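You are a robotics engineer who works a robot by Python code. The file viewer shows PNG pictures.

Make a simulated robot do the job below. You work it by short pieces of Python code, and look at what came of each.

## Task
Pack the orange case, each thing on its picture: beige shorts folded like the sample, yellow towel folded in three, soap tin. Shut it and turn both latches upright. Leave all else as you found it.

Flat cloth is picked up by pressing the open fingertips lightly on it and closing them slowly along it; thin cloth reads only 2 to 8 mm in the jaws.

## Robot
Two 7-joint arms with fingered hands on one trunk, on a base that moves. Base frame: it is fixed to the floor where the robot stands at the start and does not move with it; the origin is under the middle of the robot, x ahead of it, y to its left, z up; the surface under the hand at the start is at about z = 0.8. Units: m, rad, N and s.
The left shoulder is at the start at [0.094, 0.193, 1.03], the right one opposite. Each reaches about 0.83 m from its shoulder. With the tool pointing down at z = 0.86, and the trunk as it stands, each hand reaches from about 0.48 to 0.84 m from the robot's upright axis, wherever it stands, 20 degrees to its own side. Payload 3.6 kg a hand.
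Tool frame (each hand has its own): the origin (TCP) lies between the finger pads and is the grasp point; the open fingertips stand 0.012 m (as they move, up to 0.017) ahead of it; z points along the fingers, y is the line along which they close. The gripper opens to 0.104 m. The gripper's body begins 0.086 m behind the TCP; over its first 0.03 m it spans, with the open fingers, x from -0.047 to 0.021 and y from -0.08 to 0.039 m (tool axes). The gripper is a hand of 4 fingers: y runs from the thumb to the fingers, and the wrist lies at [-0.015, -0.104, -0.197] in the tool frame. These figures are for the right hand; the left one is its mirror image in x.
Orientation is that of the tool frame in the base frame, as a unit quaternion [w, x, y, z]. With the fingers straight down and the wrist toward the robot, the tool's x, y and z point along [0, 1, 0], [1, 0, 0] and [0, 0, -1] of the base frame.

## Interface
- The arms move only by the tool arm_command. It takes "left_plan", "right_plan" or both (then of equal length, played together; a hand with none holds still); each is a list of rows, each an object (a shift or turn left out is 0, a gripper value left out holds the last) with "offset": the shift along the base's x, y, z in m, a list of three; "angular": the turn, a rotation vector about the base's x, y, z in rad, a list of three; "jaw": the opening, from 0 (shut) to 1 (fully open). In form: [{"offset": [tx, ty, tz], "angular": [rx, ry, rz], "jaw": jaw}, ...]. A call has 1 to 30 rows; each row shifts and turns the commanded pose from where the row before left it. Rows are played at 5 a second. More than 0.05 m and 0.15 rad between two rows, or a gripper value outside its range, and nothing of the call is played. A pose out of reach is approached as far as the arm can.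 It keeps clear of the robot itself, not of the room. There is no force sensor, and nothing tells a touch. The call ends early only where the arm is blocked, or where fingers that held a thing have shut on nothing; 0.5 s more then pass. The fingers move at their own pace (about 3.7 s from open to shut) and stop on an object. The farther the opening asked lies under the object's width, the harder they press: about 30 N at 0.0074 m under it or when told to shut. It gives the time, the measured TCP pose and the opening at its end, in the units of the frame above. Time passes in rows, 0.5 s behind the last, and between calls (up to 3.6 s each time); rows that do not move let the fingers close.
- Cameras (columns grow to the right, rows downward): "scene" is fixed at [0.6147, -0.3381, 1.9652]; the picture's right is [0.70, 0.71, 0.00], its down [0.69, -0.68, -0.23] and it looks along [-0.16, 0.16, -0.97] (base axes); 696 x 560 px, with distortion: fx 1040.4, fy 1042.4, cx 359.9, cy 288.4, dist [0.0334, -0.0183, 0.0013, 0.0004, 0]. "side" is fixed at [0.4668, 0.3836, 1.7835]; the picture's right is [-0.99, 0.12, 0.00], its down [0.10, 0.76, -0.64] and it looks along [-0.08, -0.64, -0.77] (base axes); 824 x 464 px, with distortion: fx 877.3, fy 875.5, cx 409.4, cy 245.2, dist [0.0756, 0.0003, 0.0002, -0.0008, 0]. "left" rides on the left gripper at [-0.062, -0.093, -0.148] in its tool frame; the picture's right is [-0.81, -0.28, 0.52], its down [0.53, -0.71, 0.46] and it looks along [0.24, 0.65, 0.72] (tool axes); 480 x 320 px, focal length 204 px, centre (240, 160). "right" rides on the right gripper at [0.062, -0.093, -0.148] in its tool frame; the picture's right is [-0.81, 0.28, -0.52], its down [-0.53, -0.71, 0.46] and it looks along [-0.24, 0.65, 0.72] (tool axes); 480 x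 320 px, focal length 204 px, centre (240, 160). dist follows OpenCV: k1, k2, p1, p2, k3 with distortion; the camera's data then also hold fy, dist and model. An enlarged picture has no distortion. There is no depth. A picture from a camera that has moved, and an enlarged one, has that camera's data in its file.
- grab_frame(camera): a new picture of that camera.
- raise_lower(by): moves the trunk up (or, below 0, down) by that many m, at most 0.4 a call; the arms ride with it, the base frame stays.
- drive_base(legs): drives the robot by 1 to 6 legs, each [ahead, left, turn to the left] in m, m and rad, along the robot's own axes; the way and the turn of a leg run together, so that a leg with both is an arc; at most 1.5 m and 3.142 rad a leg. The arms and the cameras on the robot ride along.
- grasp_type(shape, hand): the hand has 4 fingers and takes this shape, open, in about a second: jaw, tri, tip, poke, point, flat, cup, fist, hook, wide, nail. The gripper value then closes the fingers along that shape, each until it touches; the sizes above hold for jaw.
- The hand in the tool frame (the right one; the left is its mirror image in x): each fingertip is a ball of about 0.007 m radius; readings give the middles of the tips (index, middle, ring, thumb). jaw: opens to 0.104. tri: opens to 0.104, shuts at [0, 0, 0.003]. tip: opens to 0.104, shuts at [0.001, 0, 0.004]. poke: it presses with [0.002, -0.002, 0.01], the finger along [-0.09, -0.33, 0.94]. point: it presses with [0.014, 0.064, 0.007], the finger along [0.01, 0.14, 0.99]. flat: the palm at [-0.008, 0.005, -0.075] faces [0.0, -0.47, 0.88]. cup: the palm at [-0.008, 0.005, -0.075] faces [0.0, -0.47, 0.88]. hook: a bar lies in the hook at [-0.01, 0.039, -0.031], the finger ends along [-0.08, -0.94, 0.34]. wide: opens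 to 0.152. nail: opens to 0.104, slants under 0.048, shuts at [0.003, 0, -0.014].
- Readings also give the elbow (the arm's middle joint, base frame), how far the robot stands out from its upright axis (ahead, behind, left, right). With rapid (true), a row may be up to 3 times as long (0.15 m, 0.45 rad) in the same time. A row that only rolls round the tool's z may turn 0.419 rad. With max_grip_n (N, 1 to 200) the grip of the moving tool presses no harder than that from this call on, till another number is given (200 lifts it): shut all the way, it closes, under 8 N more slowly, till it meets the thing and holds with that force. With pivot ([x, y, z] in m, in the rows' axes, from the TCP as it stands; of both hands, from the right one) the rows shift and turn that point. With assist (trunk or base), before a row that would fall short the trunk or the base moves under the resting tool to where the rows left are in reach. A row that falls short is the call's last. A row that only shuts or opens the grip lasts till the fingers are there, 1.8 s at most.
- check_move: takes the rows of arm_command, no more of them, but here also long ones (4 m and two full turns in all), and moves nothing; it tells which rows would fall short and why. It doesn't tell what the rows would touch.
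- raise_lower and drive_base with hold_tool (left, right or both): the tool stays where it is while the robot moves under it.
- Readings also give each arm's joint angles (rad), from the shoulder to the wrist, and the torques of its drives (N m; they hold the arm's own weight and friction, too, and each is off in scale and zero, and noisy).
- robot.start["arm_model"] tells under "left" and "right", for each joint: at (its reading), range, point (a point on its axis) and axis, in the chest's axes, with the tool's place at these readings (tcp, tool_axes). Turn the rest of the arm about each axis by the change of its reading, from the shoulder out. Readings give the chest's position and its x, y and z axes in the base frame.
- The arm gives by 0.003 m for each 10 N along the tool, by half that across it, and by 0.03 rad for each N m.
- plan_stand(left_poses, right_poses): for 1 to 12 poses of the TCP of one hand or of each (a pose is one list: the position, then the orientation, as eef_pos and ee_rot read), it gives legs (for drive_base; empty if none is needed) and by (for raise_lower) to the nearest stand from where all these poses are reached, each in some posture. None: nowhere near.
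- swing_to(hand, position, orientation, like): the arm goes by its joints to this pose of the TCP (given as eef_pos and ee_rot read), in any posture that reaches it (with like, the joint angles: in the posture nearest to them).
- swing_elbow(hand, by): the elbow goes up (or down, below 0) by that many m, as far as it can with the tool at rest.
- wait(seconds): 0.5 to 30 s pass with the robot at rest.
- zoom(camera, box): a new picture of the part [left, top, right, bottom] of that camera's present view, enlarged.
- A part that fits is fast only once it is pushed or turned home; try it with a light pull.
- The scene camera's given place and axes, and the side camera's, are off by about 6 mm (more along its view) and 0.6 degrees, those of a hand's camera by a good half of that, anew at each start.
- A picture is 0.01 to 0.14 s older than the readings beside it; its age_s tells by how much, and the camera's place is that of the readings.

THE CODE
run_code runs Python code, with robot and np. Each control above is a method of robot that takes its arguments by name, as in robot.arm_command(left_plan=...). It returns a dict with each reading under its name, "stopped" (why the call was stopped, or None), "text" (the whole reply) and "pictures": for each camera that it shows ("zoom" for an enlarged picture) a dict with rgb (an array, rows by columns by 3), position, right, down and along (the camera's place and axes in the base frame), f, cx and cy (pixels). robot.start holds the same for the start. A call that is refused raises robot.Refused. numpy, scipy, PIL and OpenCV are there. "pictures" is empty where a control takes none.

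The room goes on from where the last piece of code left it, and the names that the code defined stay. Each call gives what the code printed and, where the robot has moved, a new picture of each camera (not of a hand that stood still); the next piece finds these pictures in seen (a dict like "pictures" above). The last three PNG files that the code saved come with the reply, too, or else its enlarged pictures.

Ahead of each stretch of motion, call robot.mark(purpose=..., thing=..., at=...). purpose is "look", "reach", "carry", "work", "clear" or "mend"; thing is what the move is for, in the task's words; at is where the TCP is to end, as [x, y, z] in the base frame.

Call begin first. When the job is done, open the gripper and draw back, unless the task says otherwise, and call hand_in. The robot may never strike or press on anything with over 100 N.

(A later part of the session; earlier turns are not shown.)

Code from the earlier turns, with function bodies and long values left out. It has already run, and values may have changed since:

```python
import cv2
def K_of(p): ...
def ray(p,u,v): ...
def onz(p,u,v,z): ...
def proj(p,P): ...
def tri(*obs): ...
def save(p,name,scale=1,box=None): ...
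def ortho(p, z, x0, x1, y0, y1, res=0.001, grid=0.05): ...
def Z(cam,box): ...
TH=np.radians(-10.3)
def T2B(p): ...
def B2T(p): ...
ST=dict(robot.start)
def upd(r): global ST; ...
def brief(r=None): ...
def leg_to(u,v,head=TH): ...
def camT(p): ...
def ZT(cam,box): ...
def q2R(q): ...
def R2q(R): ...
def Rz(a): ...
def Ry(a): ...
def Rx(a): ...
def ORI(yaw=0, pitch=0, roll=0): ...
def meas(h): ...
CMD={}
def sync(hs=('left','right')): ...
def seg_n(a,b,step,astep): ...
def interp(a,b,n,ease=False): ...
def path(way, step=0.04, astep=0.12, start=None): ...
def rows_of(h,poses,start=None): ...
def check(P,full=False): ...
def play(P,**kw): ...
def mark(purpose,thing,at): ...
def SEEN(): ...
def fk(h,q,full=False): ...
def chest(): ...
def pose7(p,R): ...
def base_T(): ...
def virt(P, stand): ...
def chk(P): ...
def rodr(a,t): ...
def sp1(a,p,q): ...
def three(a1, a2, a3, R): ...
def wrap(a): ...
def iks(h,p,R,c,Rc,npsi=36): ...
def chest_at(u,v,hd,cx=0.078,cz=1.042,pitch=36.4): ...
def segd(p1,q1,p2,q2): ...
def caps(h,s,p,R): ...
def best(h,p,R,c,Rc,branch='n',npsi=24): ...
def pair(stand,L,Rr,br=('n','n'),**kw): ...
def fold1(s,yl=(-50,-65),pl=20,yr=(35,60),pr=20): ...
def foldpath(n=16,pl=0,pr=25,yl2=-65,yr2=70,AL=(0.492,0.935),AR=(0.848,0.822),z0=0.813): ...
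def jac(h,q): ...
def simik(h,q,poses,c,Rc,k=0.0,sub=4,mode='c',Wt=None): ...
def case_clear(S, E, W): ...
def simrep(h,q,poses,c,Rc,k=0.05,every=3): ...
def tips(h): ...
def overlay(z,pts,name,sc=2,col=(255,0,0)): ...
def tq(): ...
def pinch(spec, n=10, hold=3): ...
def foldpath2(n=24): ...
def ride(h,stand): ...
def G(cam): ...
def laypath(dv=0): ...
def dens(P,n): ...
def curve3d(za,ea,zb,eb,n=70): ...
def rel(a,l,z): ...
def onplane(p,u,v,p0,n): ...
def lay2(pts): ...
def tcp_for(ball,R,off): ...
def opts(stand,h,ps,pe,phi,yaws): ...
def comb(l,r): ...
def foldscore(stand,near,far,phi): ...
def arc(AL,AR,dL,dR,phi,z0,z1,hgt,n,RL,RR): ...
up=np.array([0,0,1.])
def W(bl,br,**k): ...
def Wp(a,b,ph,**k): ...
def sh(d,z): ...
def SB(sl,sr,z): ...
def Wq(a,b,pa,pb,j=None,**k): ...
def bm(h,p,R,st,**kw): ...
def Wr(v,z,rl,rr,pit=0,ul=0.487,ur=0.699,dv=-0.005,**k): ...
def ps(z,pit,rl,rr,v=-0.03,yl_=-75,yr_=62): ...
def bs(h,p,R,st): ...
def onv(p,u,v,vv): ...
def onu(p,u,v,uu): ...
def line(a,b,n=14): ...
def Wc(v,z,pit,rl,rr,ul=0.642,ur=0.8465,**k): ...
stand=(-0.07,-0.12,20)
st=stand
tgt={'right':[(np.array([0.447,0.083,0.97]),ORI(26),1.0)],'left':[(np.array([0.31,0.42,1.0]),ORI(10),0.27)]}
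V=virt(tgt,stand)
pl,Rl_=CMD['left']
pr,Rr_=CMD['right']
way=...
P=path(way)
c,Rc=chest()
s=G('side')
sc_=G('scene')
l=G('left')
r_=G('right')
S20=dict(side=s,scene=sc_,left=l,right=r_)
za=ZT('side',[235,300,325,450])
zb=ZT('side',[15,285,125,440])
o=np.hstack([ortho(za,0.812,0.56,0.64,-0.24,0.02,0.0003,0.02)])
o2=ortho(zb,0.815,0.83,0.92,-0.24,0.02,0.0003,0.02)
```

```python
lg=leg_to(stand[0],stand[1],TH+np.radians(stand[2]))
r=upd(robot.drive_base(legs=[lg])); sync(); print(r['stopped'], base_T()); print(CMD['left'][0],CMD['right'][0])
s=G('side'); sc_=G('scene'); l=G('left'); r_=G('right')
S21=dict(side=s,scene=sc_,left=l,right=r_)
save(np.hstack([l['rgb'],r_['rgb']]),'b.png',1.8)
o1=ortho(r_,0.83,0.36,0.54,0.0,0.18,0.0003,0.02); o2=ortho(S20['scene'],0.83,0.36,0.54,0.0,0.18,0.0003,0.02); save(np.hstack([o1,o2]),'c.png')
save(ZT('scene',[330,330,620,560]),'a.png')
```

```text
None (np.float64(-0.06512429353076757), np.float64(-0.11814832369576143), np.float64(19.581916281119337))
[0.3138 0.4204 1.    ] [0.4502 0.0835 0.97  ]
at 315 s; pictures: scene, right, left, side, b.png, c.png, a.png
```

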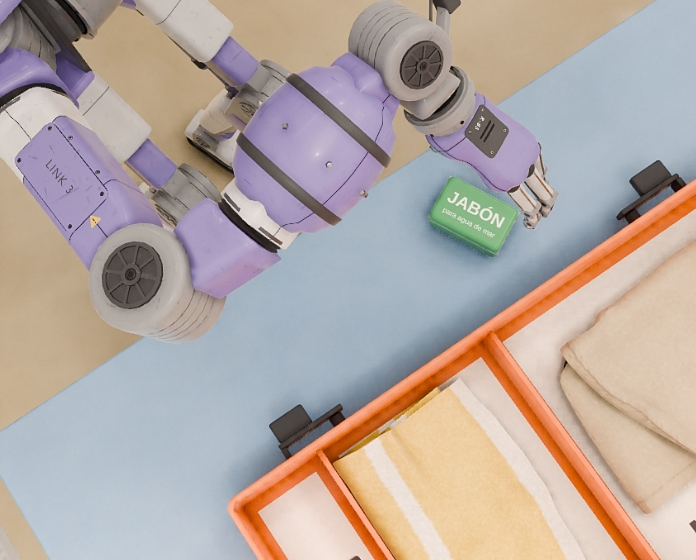

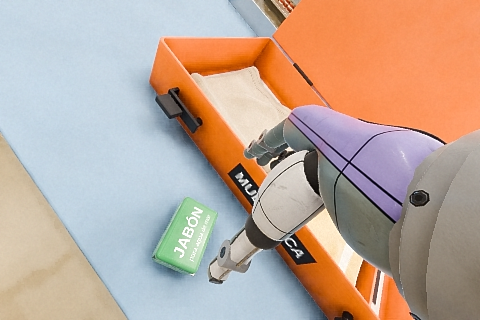

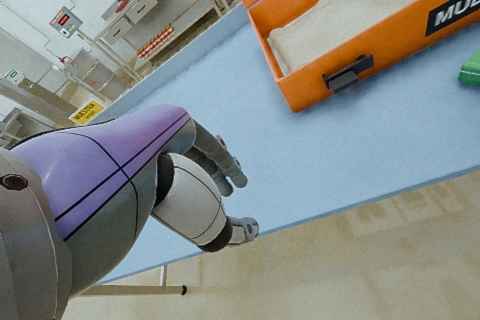

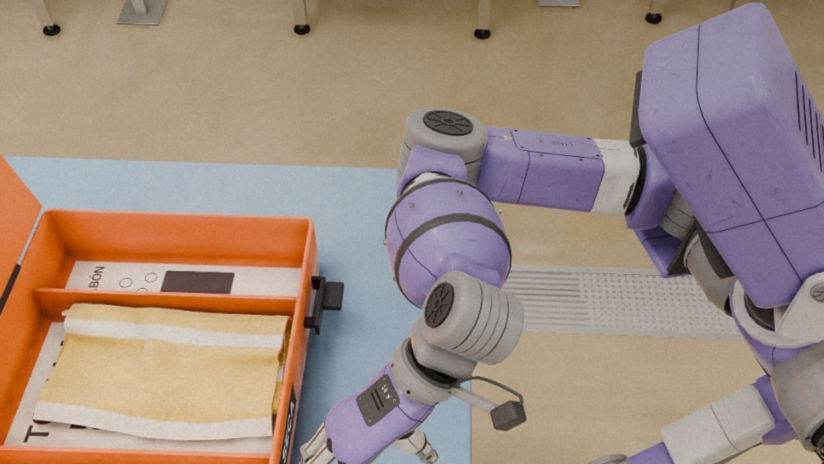

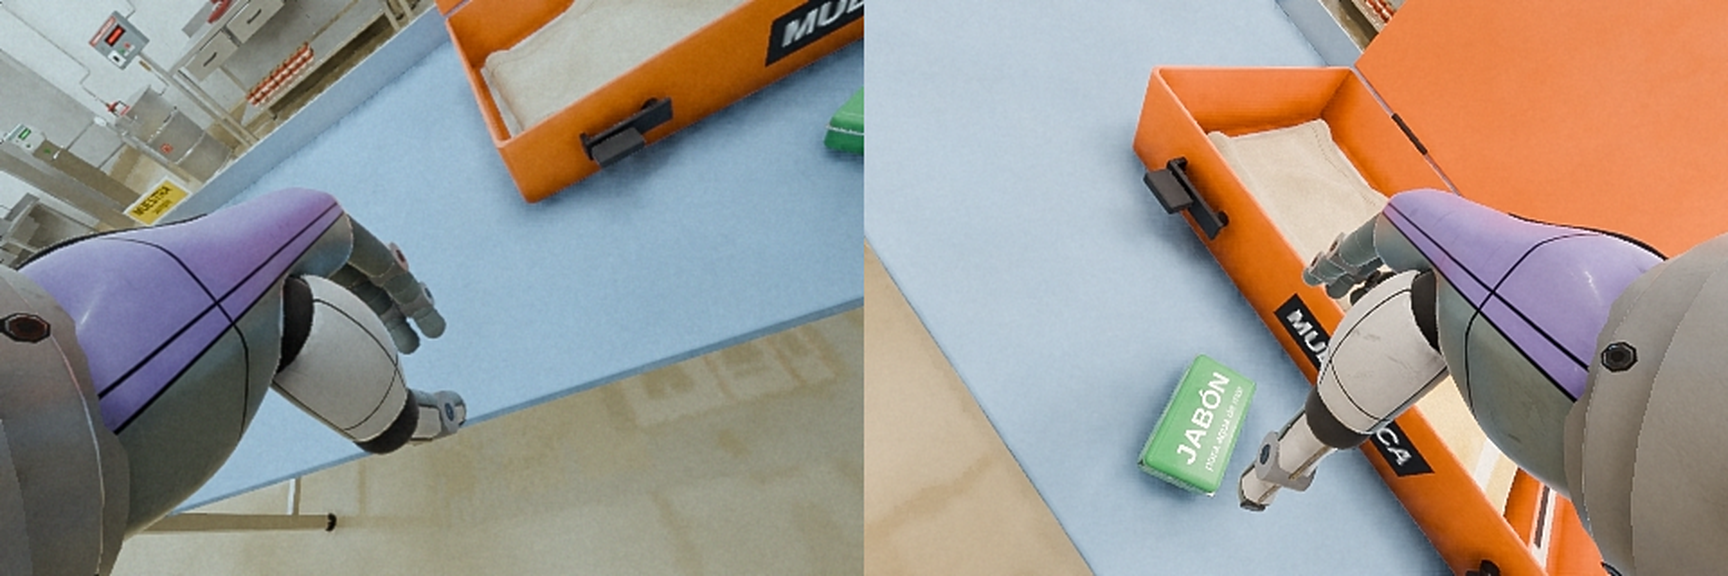

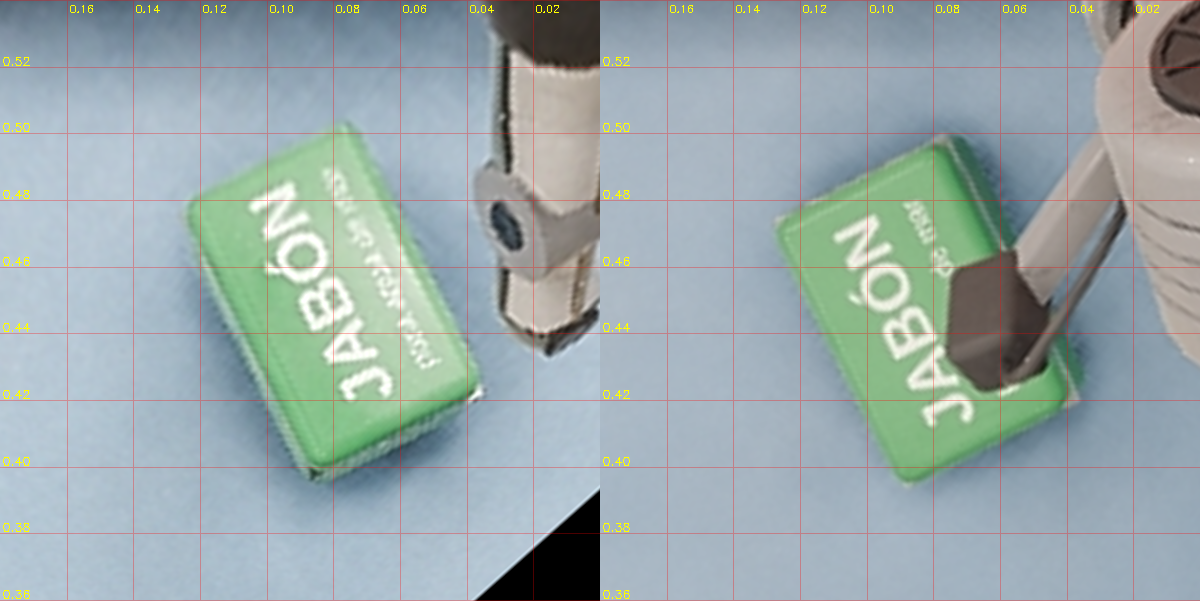

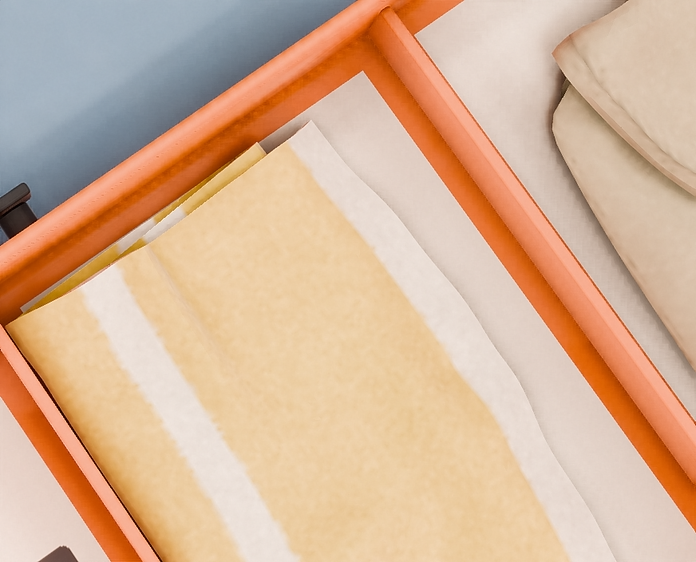

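```python
zr=ZT('right',[135,180,240,295]); zs=ZT('scene',[415,165,535,270]); zl=ZT('left',[400,20,480,110])
def box(cu,cv,yaw,L,W,z0,z1):
    R=Rz(yaw); cs=[np.array([cu,cv,0])+R@np.array([a*L/2,b*W/2,0]) for a,b in((1,1),(1,-1),(-1,-1),(-1,1))]
    pts=[]
    for i in range(4):
        for z in(z0,z1): pts+=list(np.linspace(cs[i]+[0,0,z],cs[(i+1)%4]+[0,0,z],8))
        pts+=list(np.linspace(cs[i]+[0,0,z0],cs[i]+[0,0,z1],4))
    return np.array(pts)
def ov(z,pts,sc=1.0):
    im=cv2.resize(np.ascontiguousarray(z['rgb']),None,fx=sc,fy=sc,interpolation=cv2.INTER_CUBIC)
    for uv in proj(z,pts): cv2.circle(im,(int((uv[0]+0.5)*sc),int((uv[1]+0.5)*sc)),2,(255,0,0),-1)
    return im
B=box(0.448,0.082,26.5,0.088,0.055,0.80,0.838)
save(ov(zr,B,1.6),'a.png'); save(ov(zs,B,1.1),'b.png'); 
save(np.hstack([ov(zl,B,1.3),cv2.resize(ov(S20['left'],B,3)[450:870,1200:1440],None,fx=416/420,fy=416/420)[:416]]) if ov(zl,B,1.3).shape[0]==416 else ov(zl,B,1.3),'c.png')
```

```text
at 315 s; pictures: a.png, b.png, c.png
```

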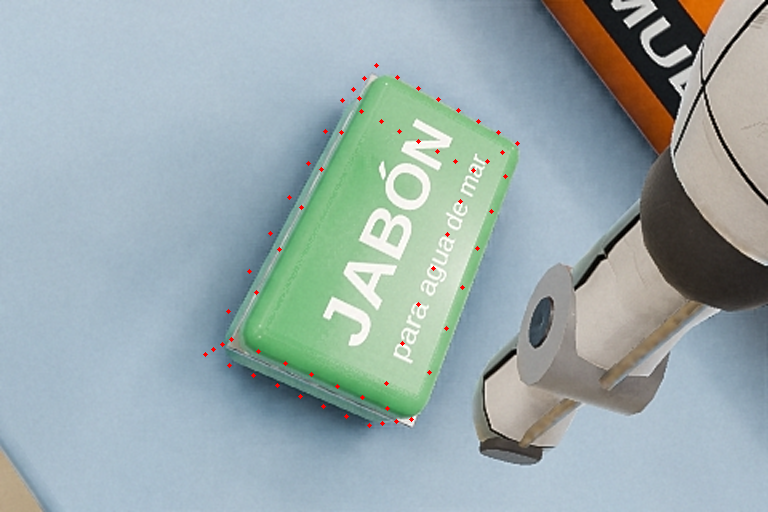

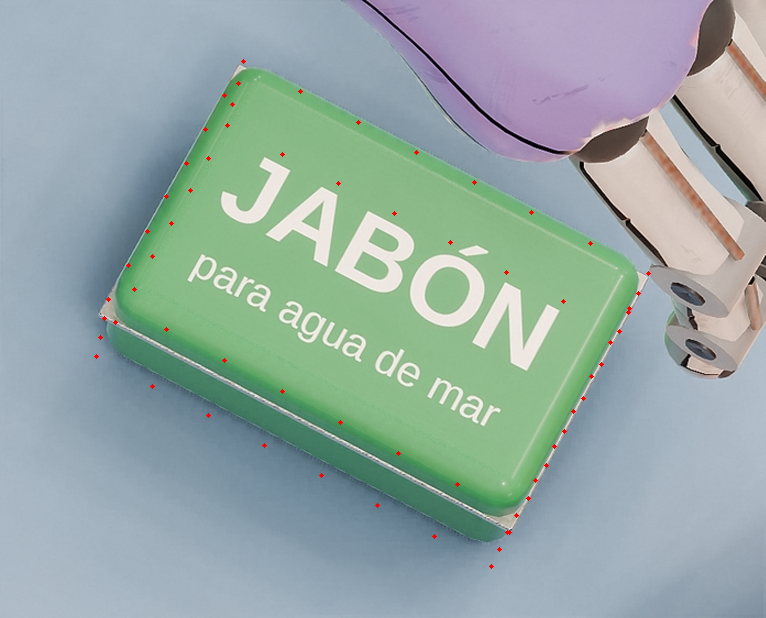

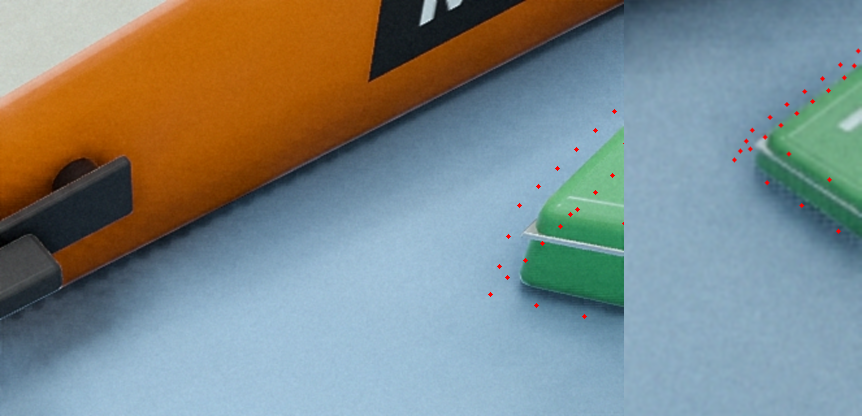

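```python
Rg=ORI(26.5); tin=np.array([0.4475,0.081,0.0]); g=tin+Rg[:,0]*0.007+up*0.825
P=path([dict(right=(g+up*0.045,Rg,1.0),step=0.035)]); P={'right':P['right']}
r=play(P); tq()
r_=G('right'); zr=ZT('right',[130,110,330,310]); save(ov(zr,box(0.4475,0.081,26.5,0.087,0.055,0.802,0.838),1.8),'a.png'); print(tips('right'))
```

```text
err {'right': (array([-0.0001,  0.0003,  0.0005]), 0.001)} w {'right': 0.0983} t 316.5
["right joints allow a turn about the tool's z of: [2.269, -2.793]"]
tqL [9.56, -0.96, 5.74, -0.15, -0.22, 0.77, 0.06] tqR [15.53, 0.24, 7.45, -0.63, -0.66, 0.13, 0.07]
tipsL [[-0.0061, 0.0209, 0.0038], [0.0114, 0.0203, 0.0042], [0.0273, 0.0216, -0.0002], [0.0003, -0.0219, 0.0032]]
tipsR [[0.0055, 0.0567, 0.0032], [-0.0107, 0.0596, 0.0043], [-0.0275, 0.0587, 0.001], [-0.0005, -0.0593, 0.0022]]
[[0.4926 0.1178 0.8673]
 [0.5024 0.1046 0.8662]
 [0.5091 0.0892 0.8695]
 [0.3915 0.0606 0.8683]]
at 316 s; pictures: scene, right, side, a.png
```

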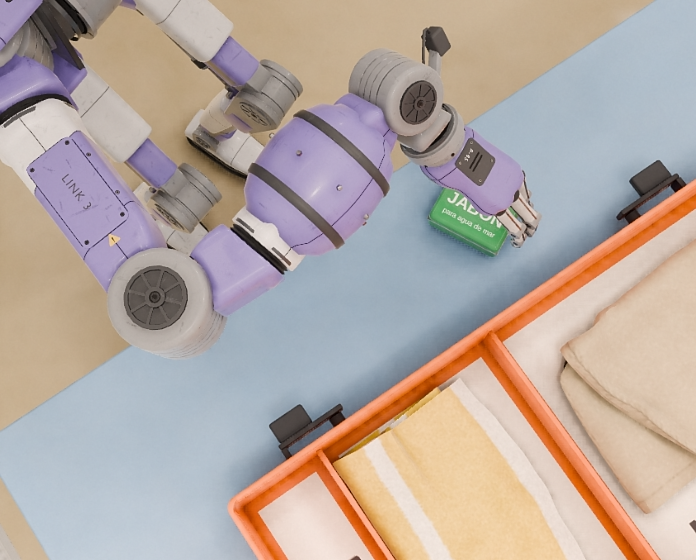

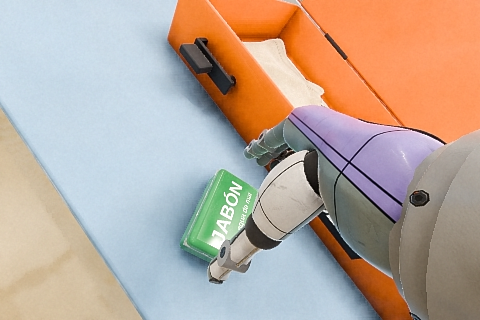

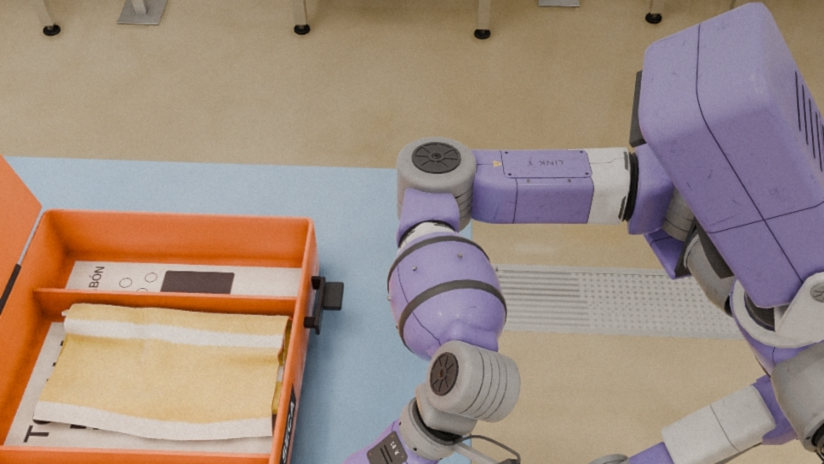

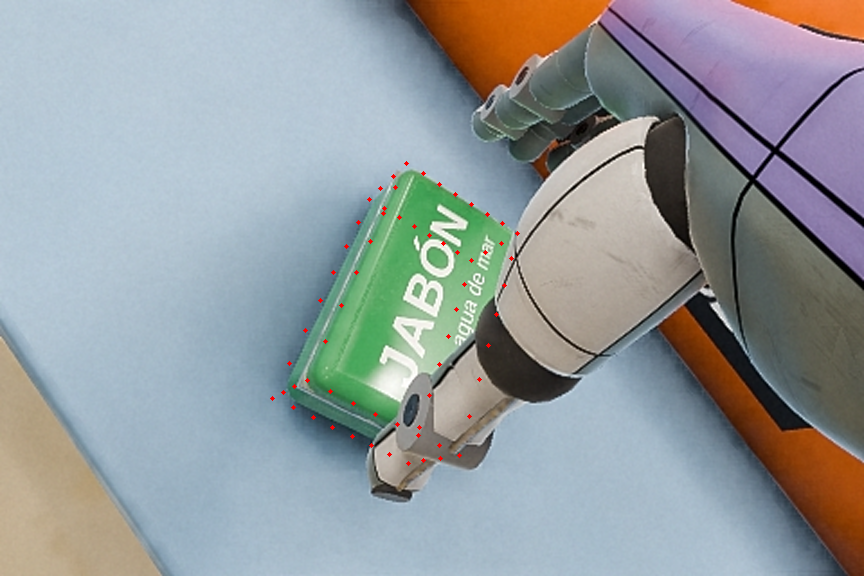

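```python
def one(h,way,**k): return {h:path(way,**k)[h]}
r=play(one('right',[dict(right=(g,Rg,1.0),step=0.016)]))
r=play(one('right',[dict(right=(g,Rg,0.0),n=4)]),max_grip_n=12); tq()
mark('carry','soap tin',[0.728,-0.256,0.832])
r=play(one('right',[dict(right=(g+up*0.012,Rg,None),n=2),dict(right=(g+up*0.07,Rg,None),n=3)])); tq()
zr=ZT('right',[130,110,330,310]); save(zr,'a.png',1.8)
```

```text
err {'right': (array([0.    , 0.0003, 0.0004]), 0.001)} w {'right': 0.0983} t 317.4
["right joints allow a turn about the tool's z of: [2.269, -2.793]"]
err {'right': (array([-0.0003,  0.0002,  0.001 ]), 0.002)} w {'right': 0.0931} t 319.3
["right joints allow a turn about the tool's z of: [2.269, -2.793]"]
tqL [9.95, -1.5, 6.25, -0.08, -0.13, 0.71, 0.01] tqR [14.6, -0.35, 7.05, -0.01, -0.38, 0.0, 0.03]
tipsL [[-0.0061, 0.0209, 0.0038], [0.0114, 0.0203, 0.0042], [0.0273, 0.0216, -0.0002], [0.0003, -0.0219, 0.0032]]
tipsR [[0.006, 0.0541, 0.0037], [-0.0115, 0.0485, 0.0037], [-0.0272, 0.0497, -0.0001], [-0.0004, -0.0536, 0.0038]]
err {'right': (array([-0.0004, -0.0003,  0.0002]), 0.001)} w {'right': 0.0914} t 320.7
["right joints allow a turn about the tool's z of: [2.269, -2.618]"]
tqL [9.68, -1.61, 6.09, -0.12, -0.15, 0.65, 0.05] tqR [17.09, -0.29, 8.48, -0.8, -0.68, 0.04, 0.05]
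tipsL [[-0.0061, 0.0209, 0.0038], [0.0114, 0.0203, 0.0042], [0.0273, 0.0216, -0.0002], [0.0003, -0.0219, 0.0032]]
tipsR [[0.006, 0.0541, 0.0037], [-0.0115, 0.0485, 0.0037], [-0.0272, 0.0503, 0.0004], [0.0005, -0.0526, 0.003]]
at 321 s; pictures: scene, right, side, a.png
```

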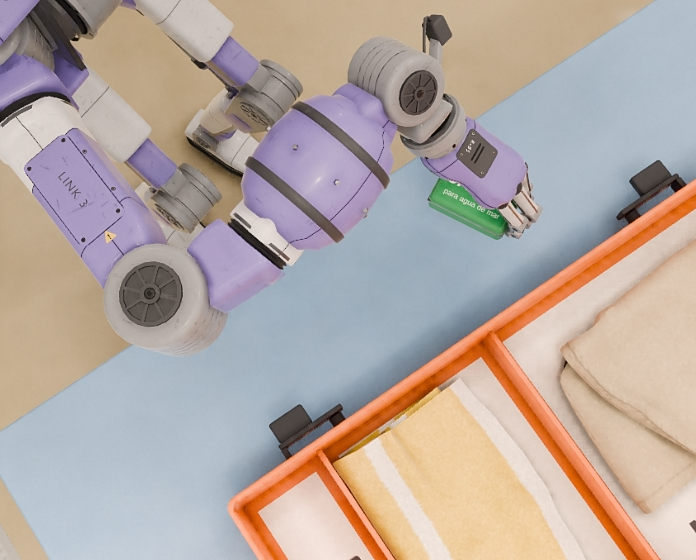

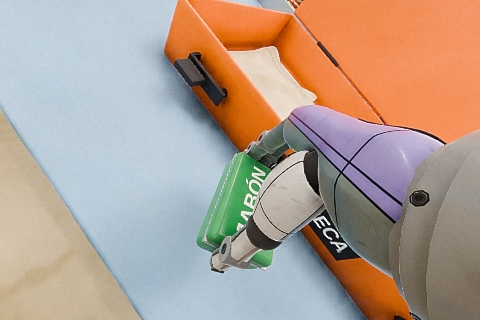

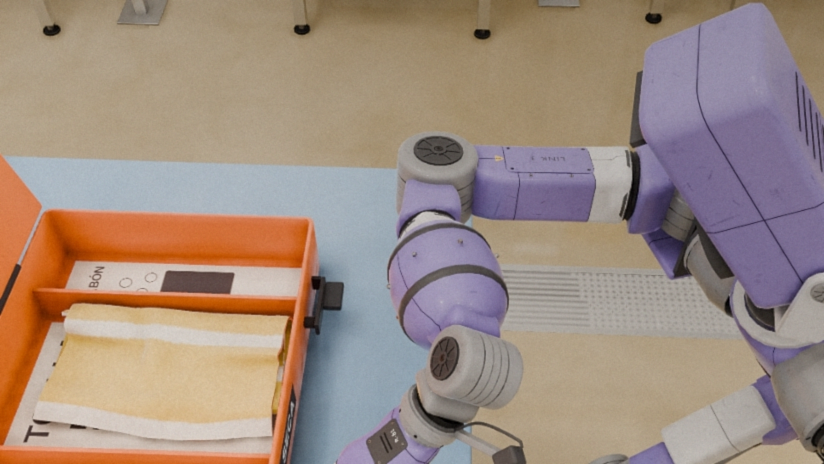

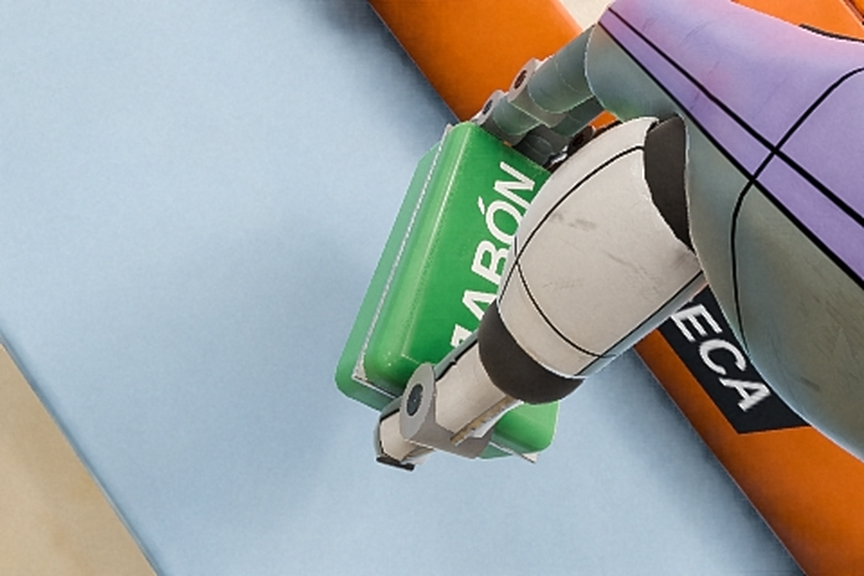

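```python
Rp=ORI(0); pl_=np.array([0.728,-0.2625,0])+Rp[:,0]*0.007; print(pl_)
way=[dict(right=([0.47,0.05,0.95],ORI(23),None),step=0.035),dict(right=([0.70,-0.225,0.965],ORI(2),None),step=0.04),dict(right=(pl_+up*0.94,Rp,None),step=0.025),dict(right=(pl_+up*0.895,Rp,None),step=0.02)]
P=one('right',way); r=check(P)
c,Rc=chest(); _=simrep('right',np.array(ST['right_joint angles']),P['right']+[(pl_+up*0.83,Rp,None)],c,Rc,every=4)
if 'every row is in reach' in r['text']:
    r=play(P); tq()
    p,R=meas('right'); cc=p-R[:,0]*0.007
    B=box(cc[0],cc[1],0,0.087,0.055,p[2]-0.024,p[2]+0.012)
    s=G('side'); r_=G('right'); zr=ZT('right',[100,80,400,320])
    pts=np.vstack([B,line([0.6,-0.313,0.9],[0.9,-0.313,0.9]),line([0.6,-0.214,0.86],[0.9,-0.214,0.86]),box(0.728,-0.2655,0,0.095,0.055,0.808,0.808)])
    save(ov(zr,pts,2),'a.png'); save(ov(ZT('side',[80,150,340,330]),B,1.2),'b.png')
```

```text
[ 0.728  -0.2555  0.    ]
every row is in reach
right fingertips at the last pose, as now bent (base frame): [[0.725, -0.385, 0.891], [0.717, -0.401, 0.891], [0.715, -0.417, 0.894], [0.619, -0.372, 0.892]]
r 0 E [ 0.401 -0.265  1.056] W [0.365 0.017 1.111] clear 0.130 mg 0.42 [ 2.27  0.43 -1.39  1.88  1.06 -1.59  1.29]
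r 4 E [ 0.393 -0.333  1.067] W [ 0.427 -0.058  1.151] clear 0.145 mg 0.41 [ 2.31  0.65 -1.32  1.83  1.13 -1.6   1.14]
r 8 E [ 0.373 -0.393  1.06 ] W [ 0.523 -0.165  1.157] clear 0.159 mg 0.51 [ 2.29  0.85 -1.3   1.59  1.13 -1.5   0.87]
r 12 E [ 0.373 -0.395  1.057] W [ 0.61  -0.257  1.15 ] clear 0.144 mg 0.64 [ 2.28  0.86 -1.28  1.16  1.11 -1.37  0.59]
r 16 E [ 0.372 -0.4    1.031] W [ 0.624 -0.271  1.092] clear 0.105 mg 0.75 [ 2.16  0.88 -1.27  1.13  1.08 -1.25  0.59]
r 17 E [ 0.368 -0.405  1.005] W [ 0.624 -0.271  1.027] clear 0.059 mg 0.88 [ 2.04  0.89 -1.29  1.15  1.04 -1.13  0.65]
right min clear 0.059 min margin 0.38
err {'right': (array([ 0.0004,  0.0003, -0.0005]), 0.006)} w {'right': 0.0931} t 324.5
["right joints allow a turn about the tool's z of: [1.222, -0.873]"]
tqL [10.34, -1.7, 5.78, -0.16, -0.16, 0.65, 0.02] tqR [17.75, 0.48, 7.52, 0.97, -0.4, 0.53, 0.14]
tipsL [[-0.0061, 0.0209, 0.0038], [0.0114, 0.0203, 0.0042], [0.0273, 0.0216, -0.0002], [0.0003, -0.0219, 0.0032]]
tipsR [[0.0061, 0.0535, 0.0054], [-0.0114, 0.0503, 0.0038], [-0.0273, 0.0513, 0.001], [-0.0014, -0.0523, 0.0042]]
at 325 s; pictures: scene, right, side, a.png, b.png
```

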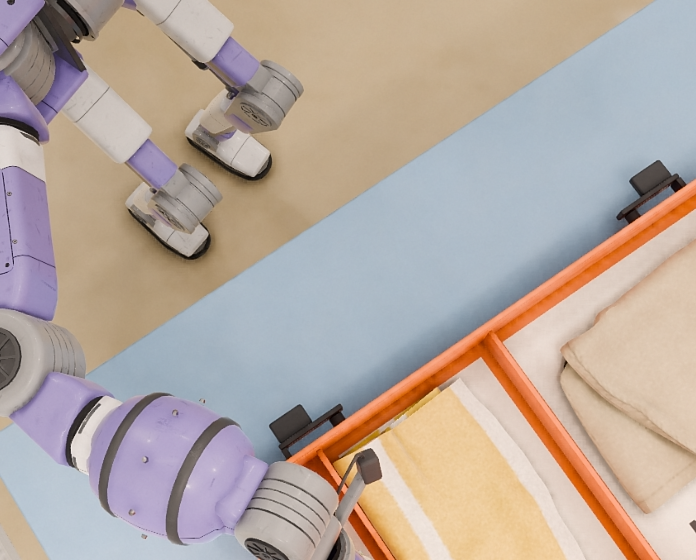

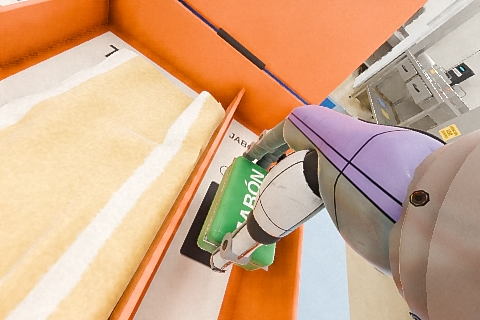

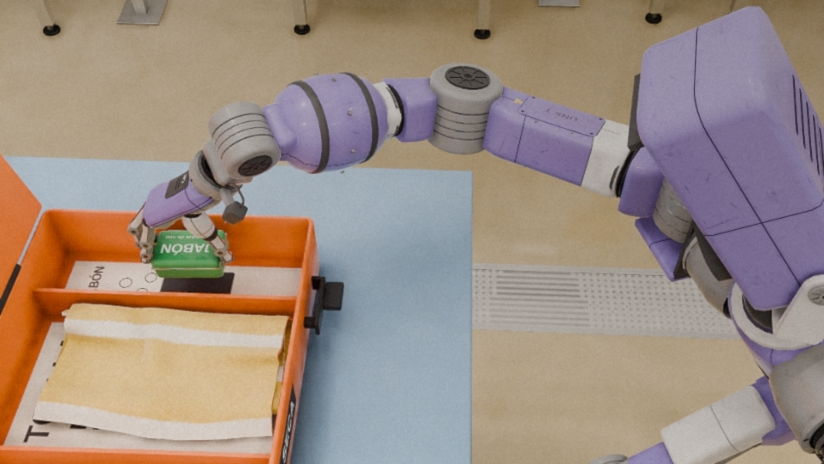

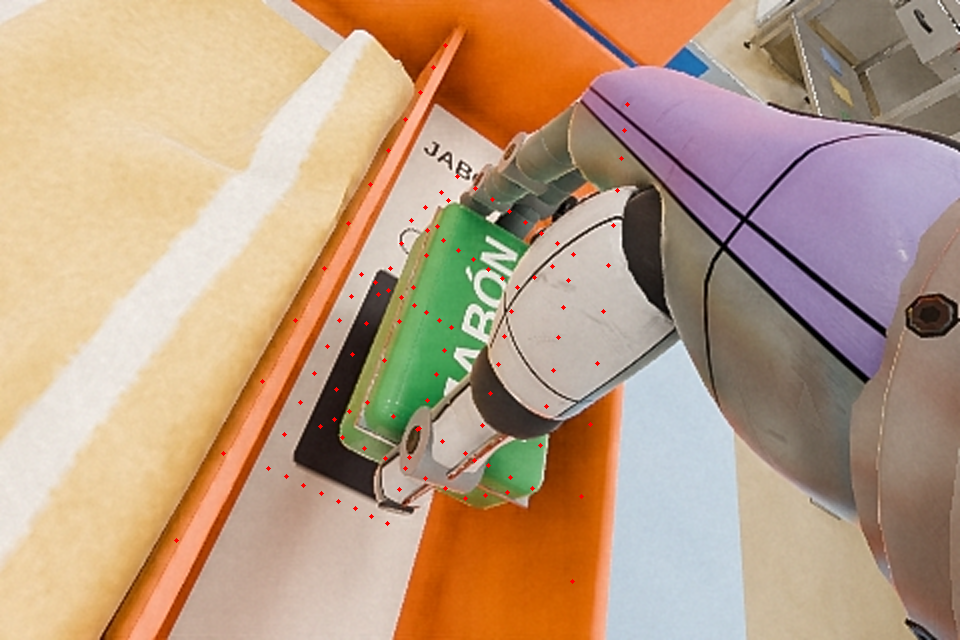

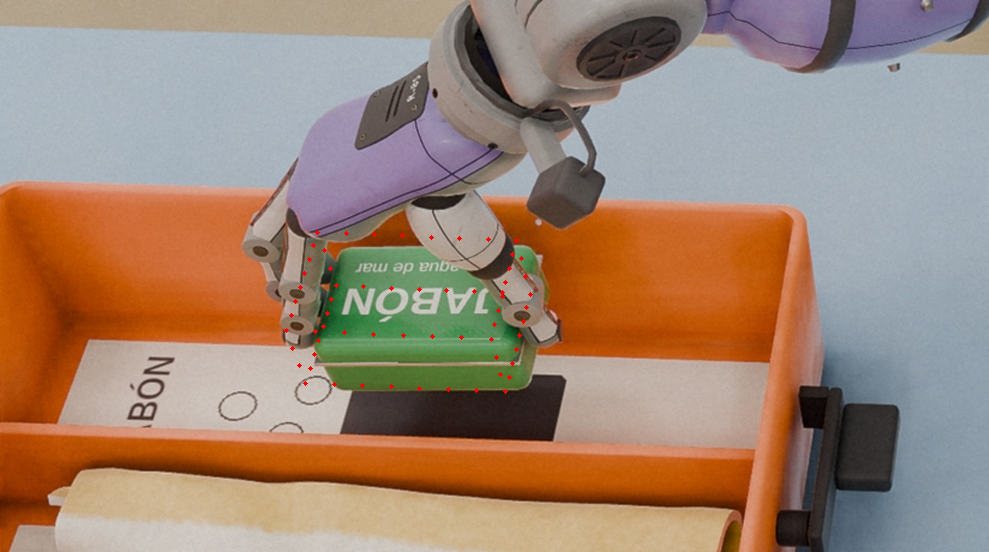

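```python
pl_=np.array([0.7325,-0.259,0])
r=play(one('right',[dict(right=(pl_+up*0.845,Rp,None),step=0.017),dict(right=(pl_+up*0.8315,Rp,None),n=3)])); tq()
zr=ZT('right',[100,80,400,320]); save(zr,'a.png',1.8); save(ZT('side',[80,170,340,330]),'b.png')
```

```text
err {'right': (array([-0.0003,  0.0004,  0.0041]), 0.007)} w {'right': 0.0927} t 326.0
["right joints allow a turn about the tool's z of: [1.222, -0.873]"]
tqL [9.43, -1.64, 6.26, -0.37, -0.14, 0.68, 0.03] tqR [13.37, 0.7, 5.11, 0.52, -0.15, 0.37, 0.15]
tipsL [[-0.0061, 0.0209, 0.0038], [0.0114, 0.0203, 0.0042], [0.0273, 0.0216, -0.0002], [0.0003, -0.0219, 0.0032]]
tipsR [[0.0061, 0.0535, 0.0054], [-0.0122, 0.0498, 0.0035], [-0.0274, 0.0501, -0.0002], [-0.0013, -0.0528, 0.004]]
at 326 s; pictures: scene, right, side, a.png, b.png
```

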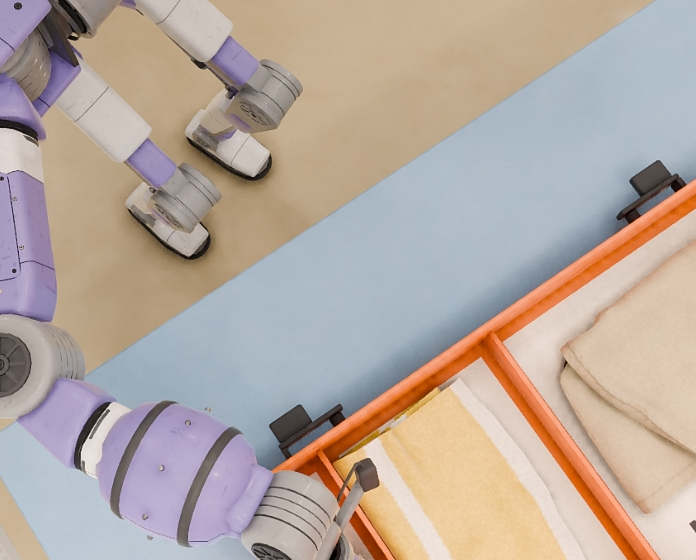

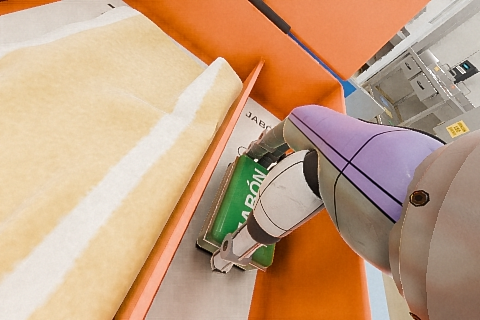

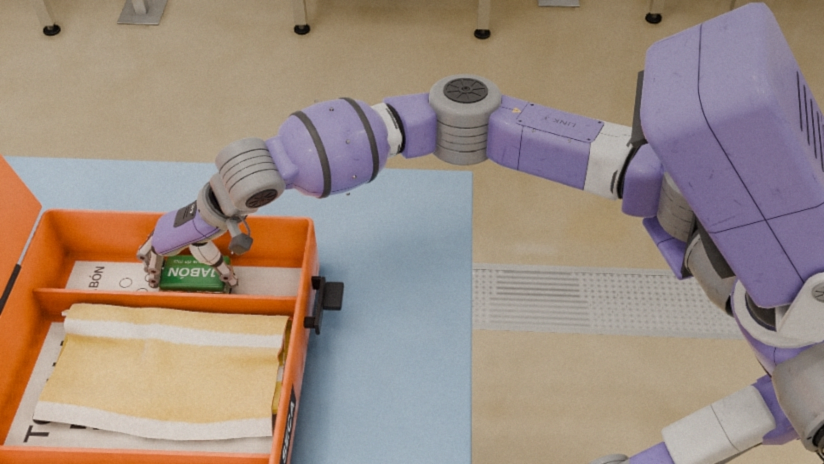

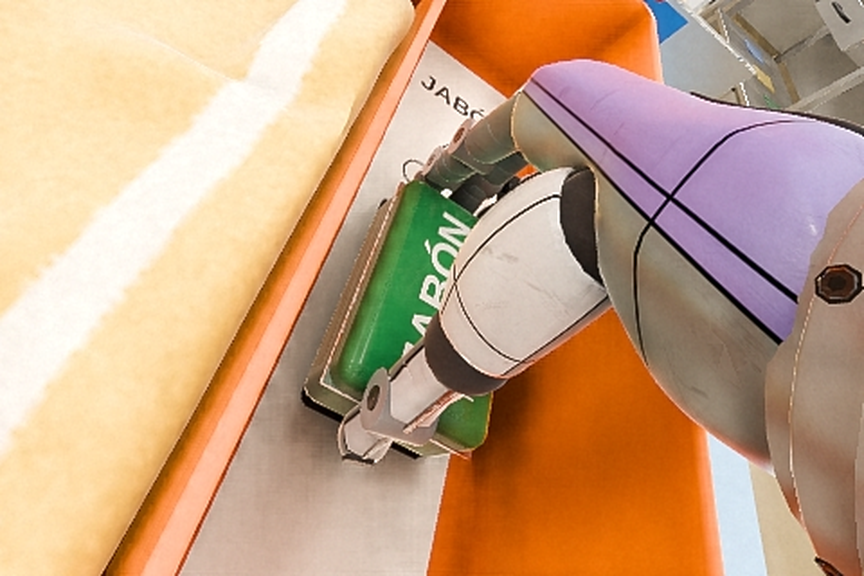

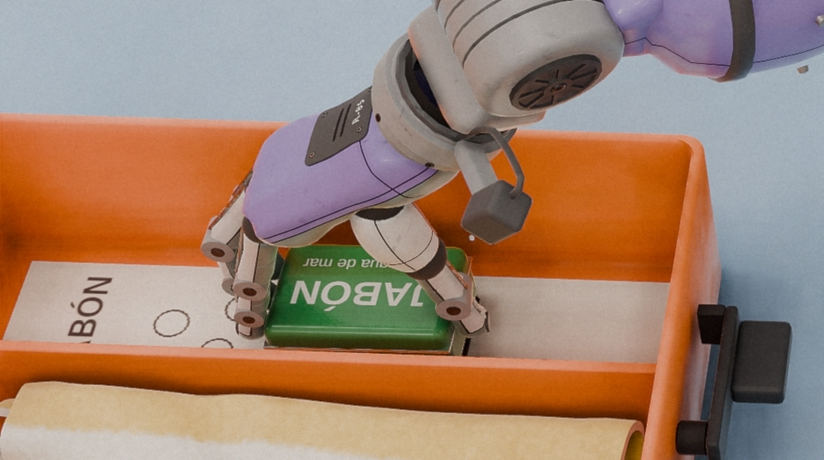

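```python
mark('clear','soap tin',pl_+up*0.95)
r=play(one('right',[dict(right=(pl_+up*0.835,Rp,1.0),n=4)]))
tq()
if ST['right_grip_width']>0.097:
    r=play(one('right',[dict(right=(pl_+up*0.865,Rp,1.0),n=3),dict(right=(pl_+up*0.95+[0,0.005,0],Rp,1.0),n=3)]))
save(ZT('side',[0,170,340,464]),'b.png'); r_=G('right'); save(r_,'a.png',2)
```

```text
err {'right': (array([-0.    ,  0.0001,  0.0007]), 0.006)} w {'right': 0.099} t 332.1
["right joints allow a turn about the tool's z of: [1.222, -0.873]"]
tqL [9.87, -1.59, 6.2, -0.24, -0.14, 0.65, 0.03] tqR [16.97, 0.53, 6.8, 0.43, -0.29, 0.37, 0.07]
tipsL [[-0.0061, 0.0209, 0.0038], [0.0114, 0.0203, 0.0042], [0.0273, 0.0216, -0.0002], [0.0003, -0.0219, 0.0032]]
tipsR [[0.0069, 0.0559, 0.0035], [-0.0113, 0.0589, 0.0041], [-0.0272, 0.0587, 0.0013], [-0.001, -0.057, 0.0021]]
err {'right': (array([-0.0003, -0.0001,  0.0003]), 0.006)} w {'right': 0.1} t 333.8
["right joints allow a turn about the tool's z of: [1.047, -0.698]"]
at 334 s; pictures: scene, right, side, b.png, a.png
```

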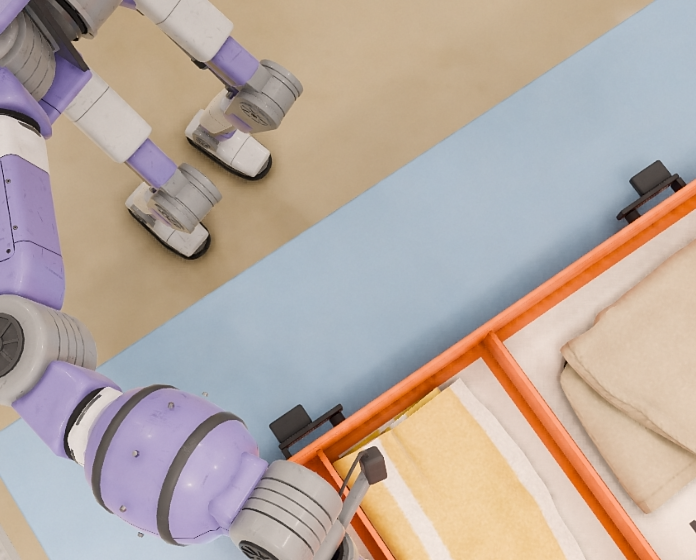

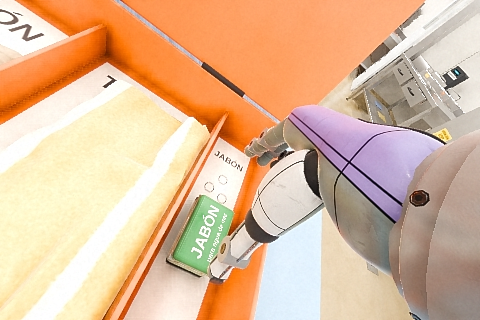

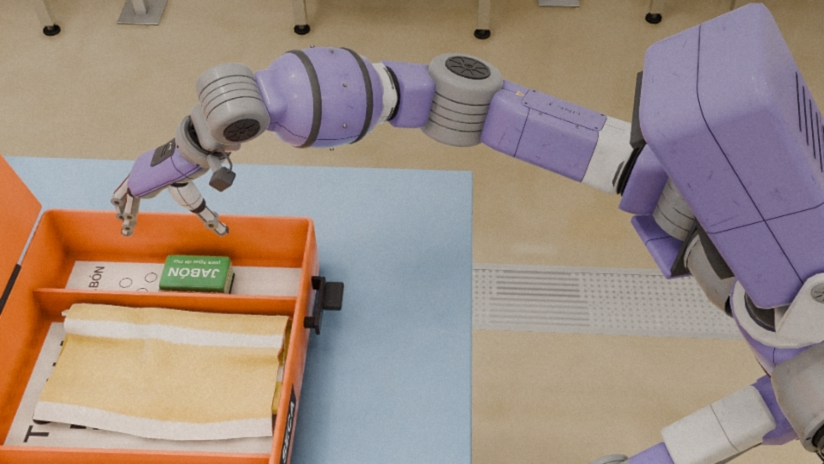

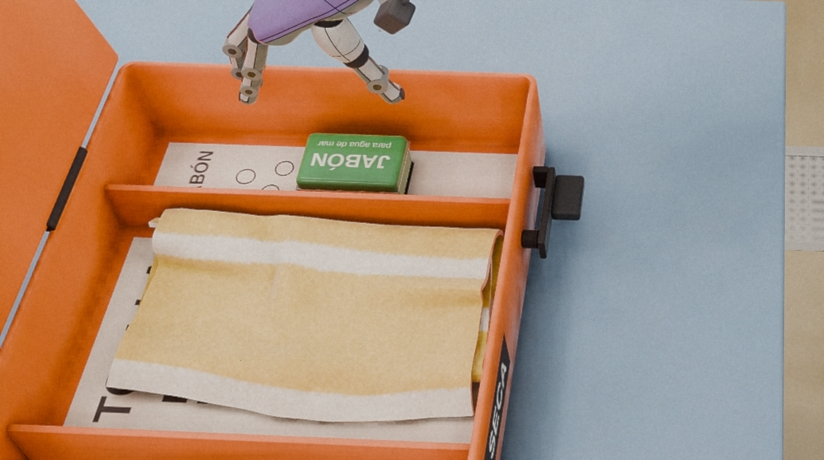

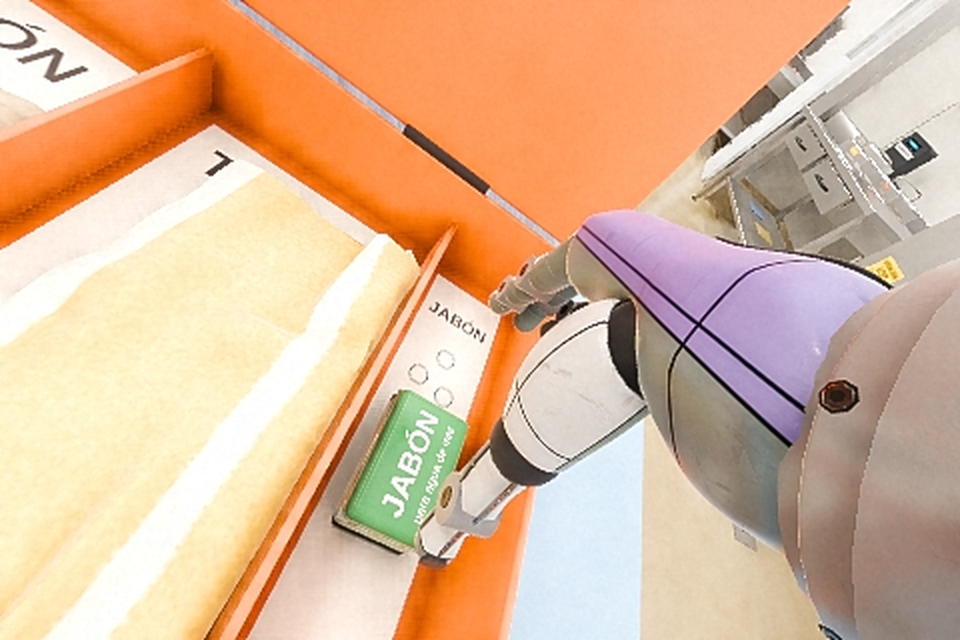

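```python
zs=ZT('side',[30,280,150,360]); zr=ZT('right',[130,70,240,160])
save(zs,'a.png',1.3); save(zr,'b.png',2)
```

```text
at 334 s; pictures: a.png, b.png
```

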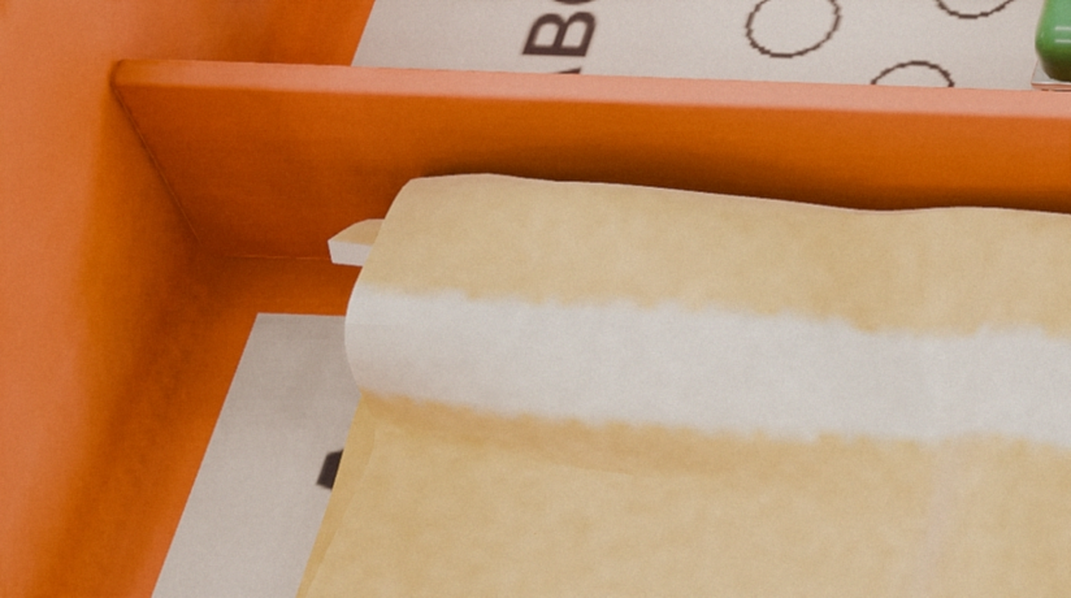

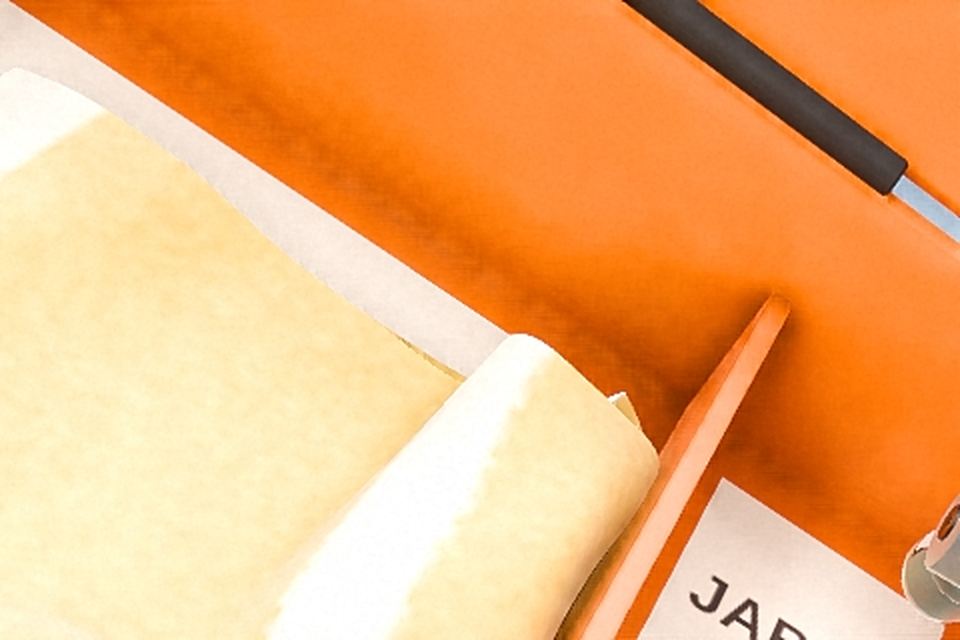

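```python
def T2(a,b): 
    X,e=tri((zs,a[0]/1.3,a[1]/1.3),(zr,b[0]/2,b[1]/2)); return X.round(4),e
print('band edge',T2((360,283),(555,350)))
print('inner tip',T2((330,243),(622,393)))
print('divider top',T2((118,70),(777,297)))
print('fold outer',T2((410,180),(650,445)))
zs2=ZT('side',[10,380,130,460]); save(zs2,'a.png',1.3)
print('label corner soap side',onz(zr,722/2,478/2,0.811), 'towel label', onz(zs,257/1.3,313/1.3,0.811))
```

```text
band edge (array([ 0.8705, -0.178 ,  0.8528]), [0.0054, 0.0054])
inner tip (array([ 0.8852, -0.1957,  0.8386]), [0.005, 0.005])
divider top (array([ 0.9206, -0.2142,  0.8621]), [0.0043, 0.0043])
fold outer (array([ 0.8732, -0.2074,  0.842 ]), [0.0048, 0.0048])
label corner soap side [ 0.9127 -0.233   0.811 ] towel label [ 0.903  -0.1945  0.811 ]
at 334 s; pictures: a.png
```

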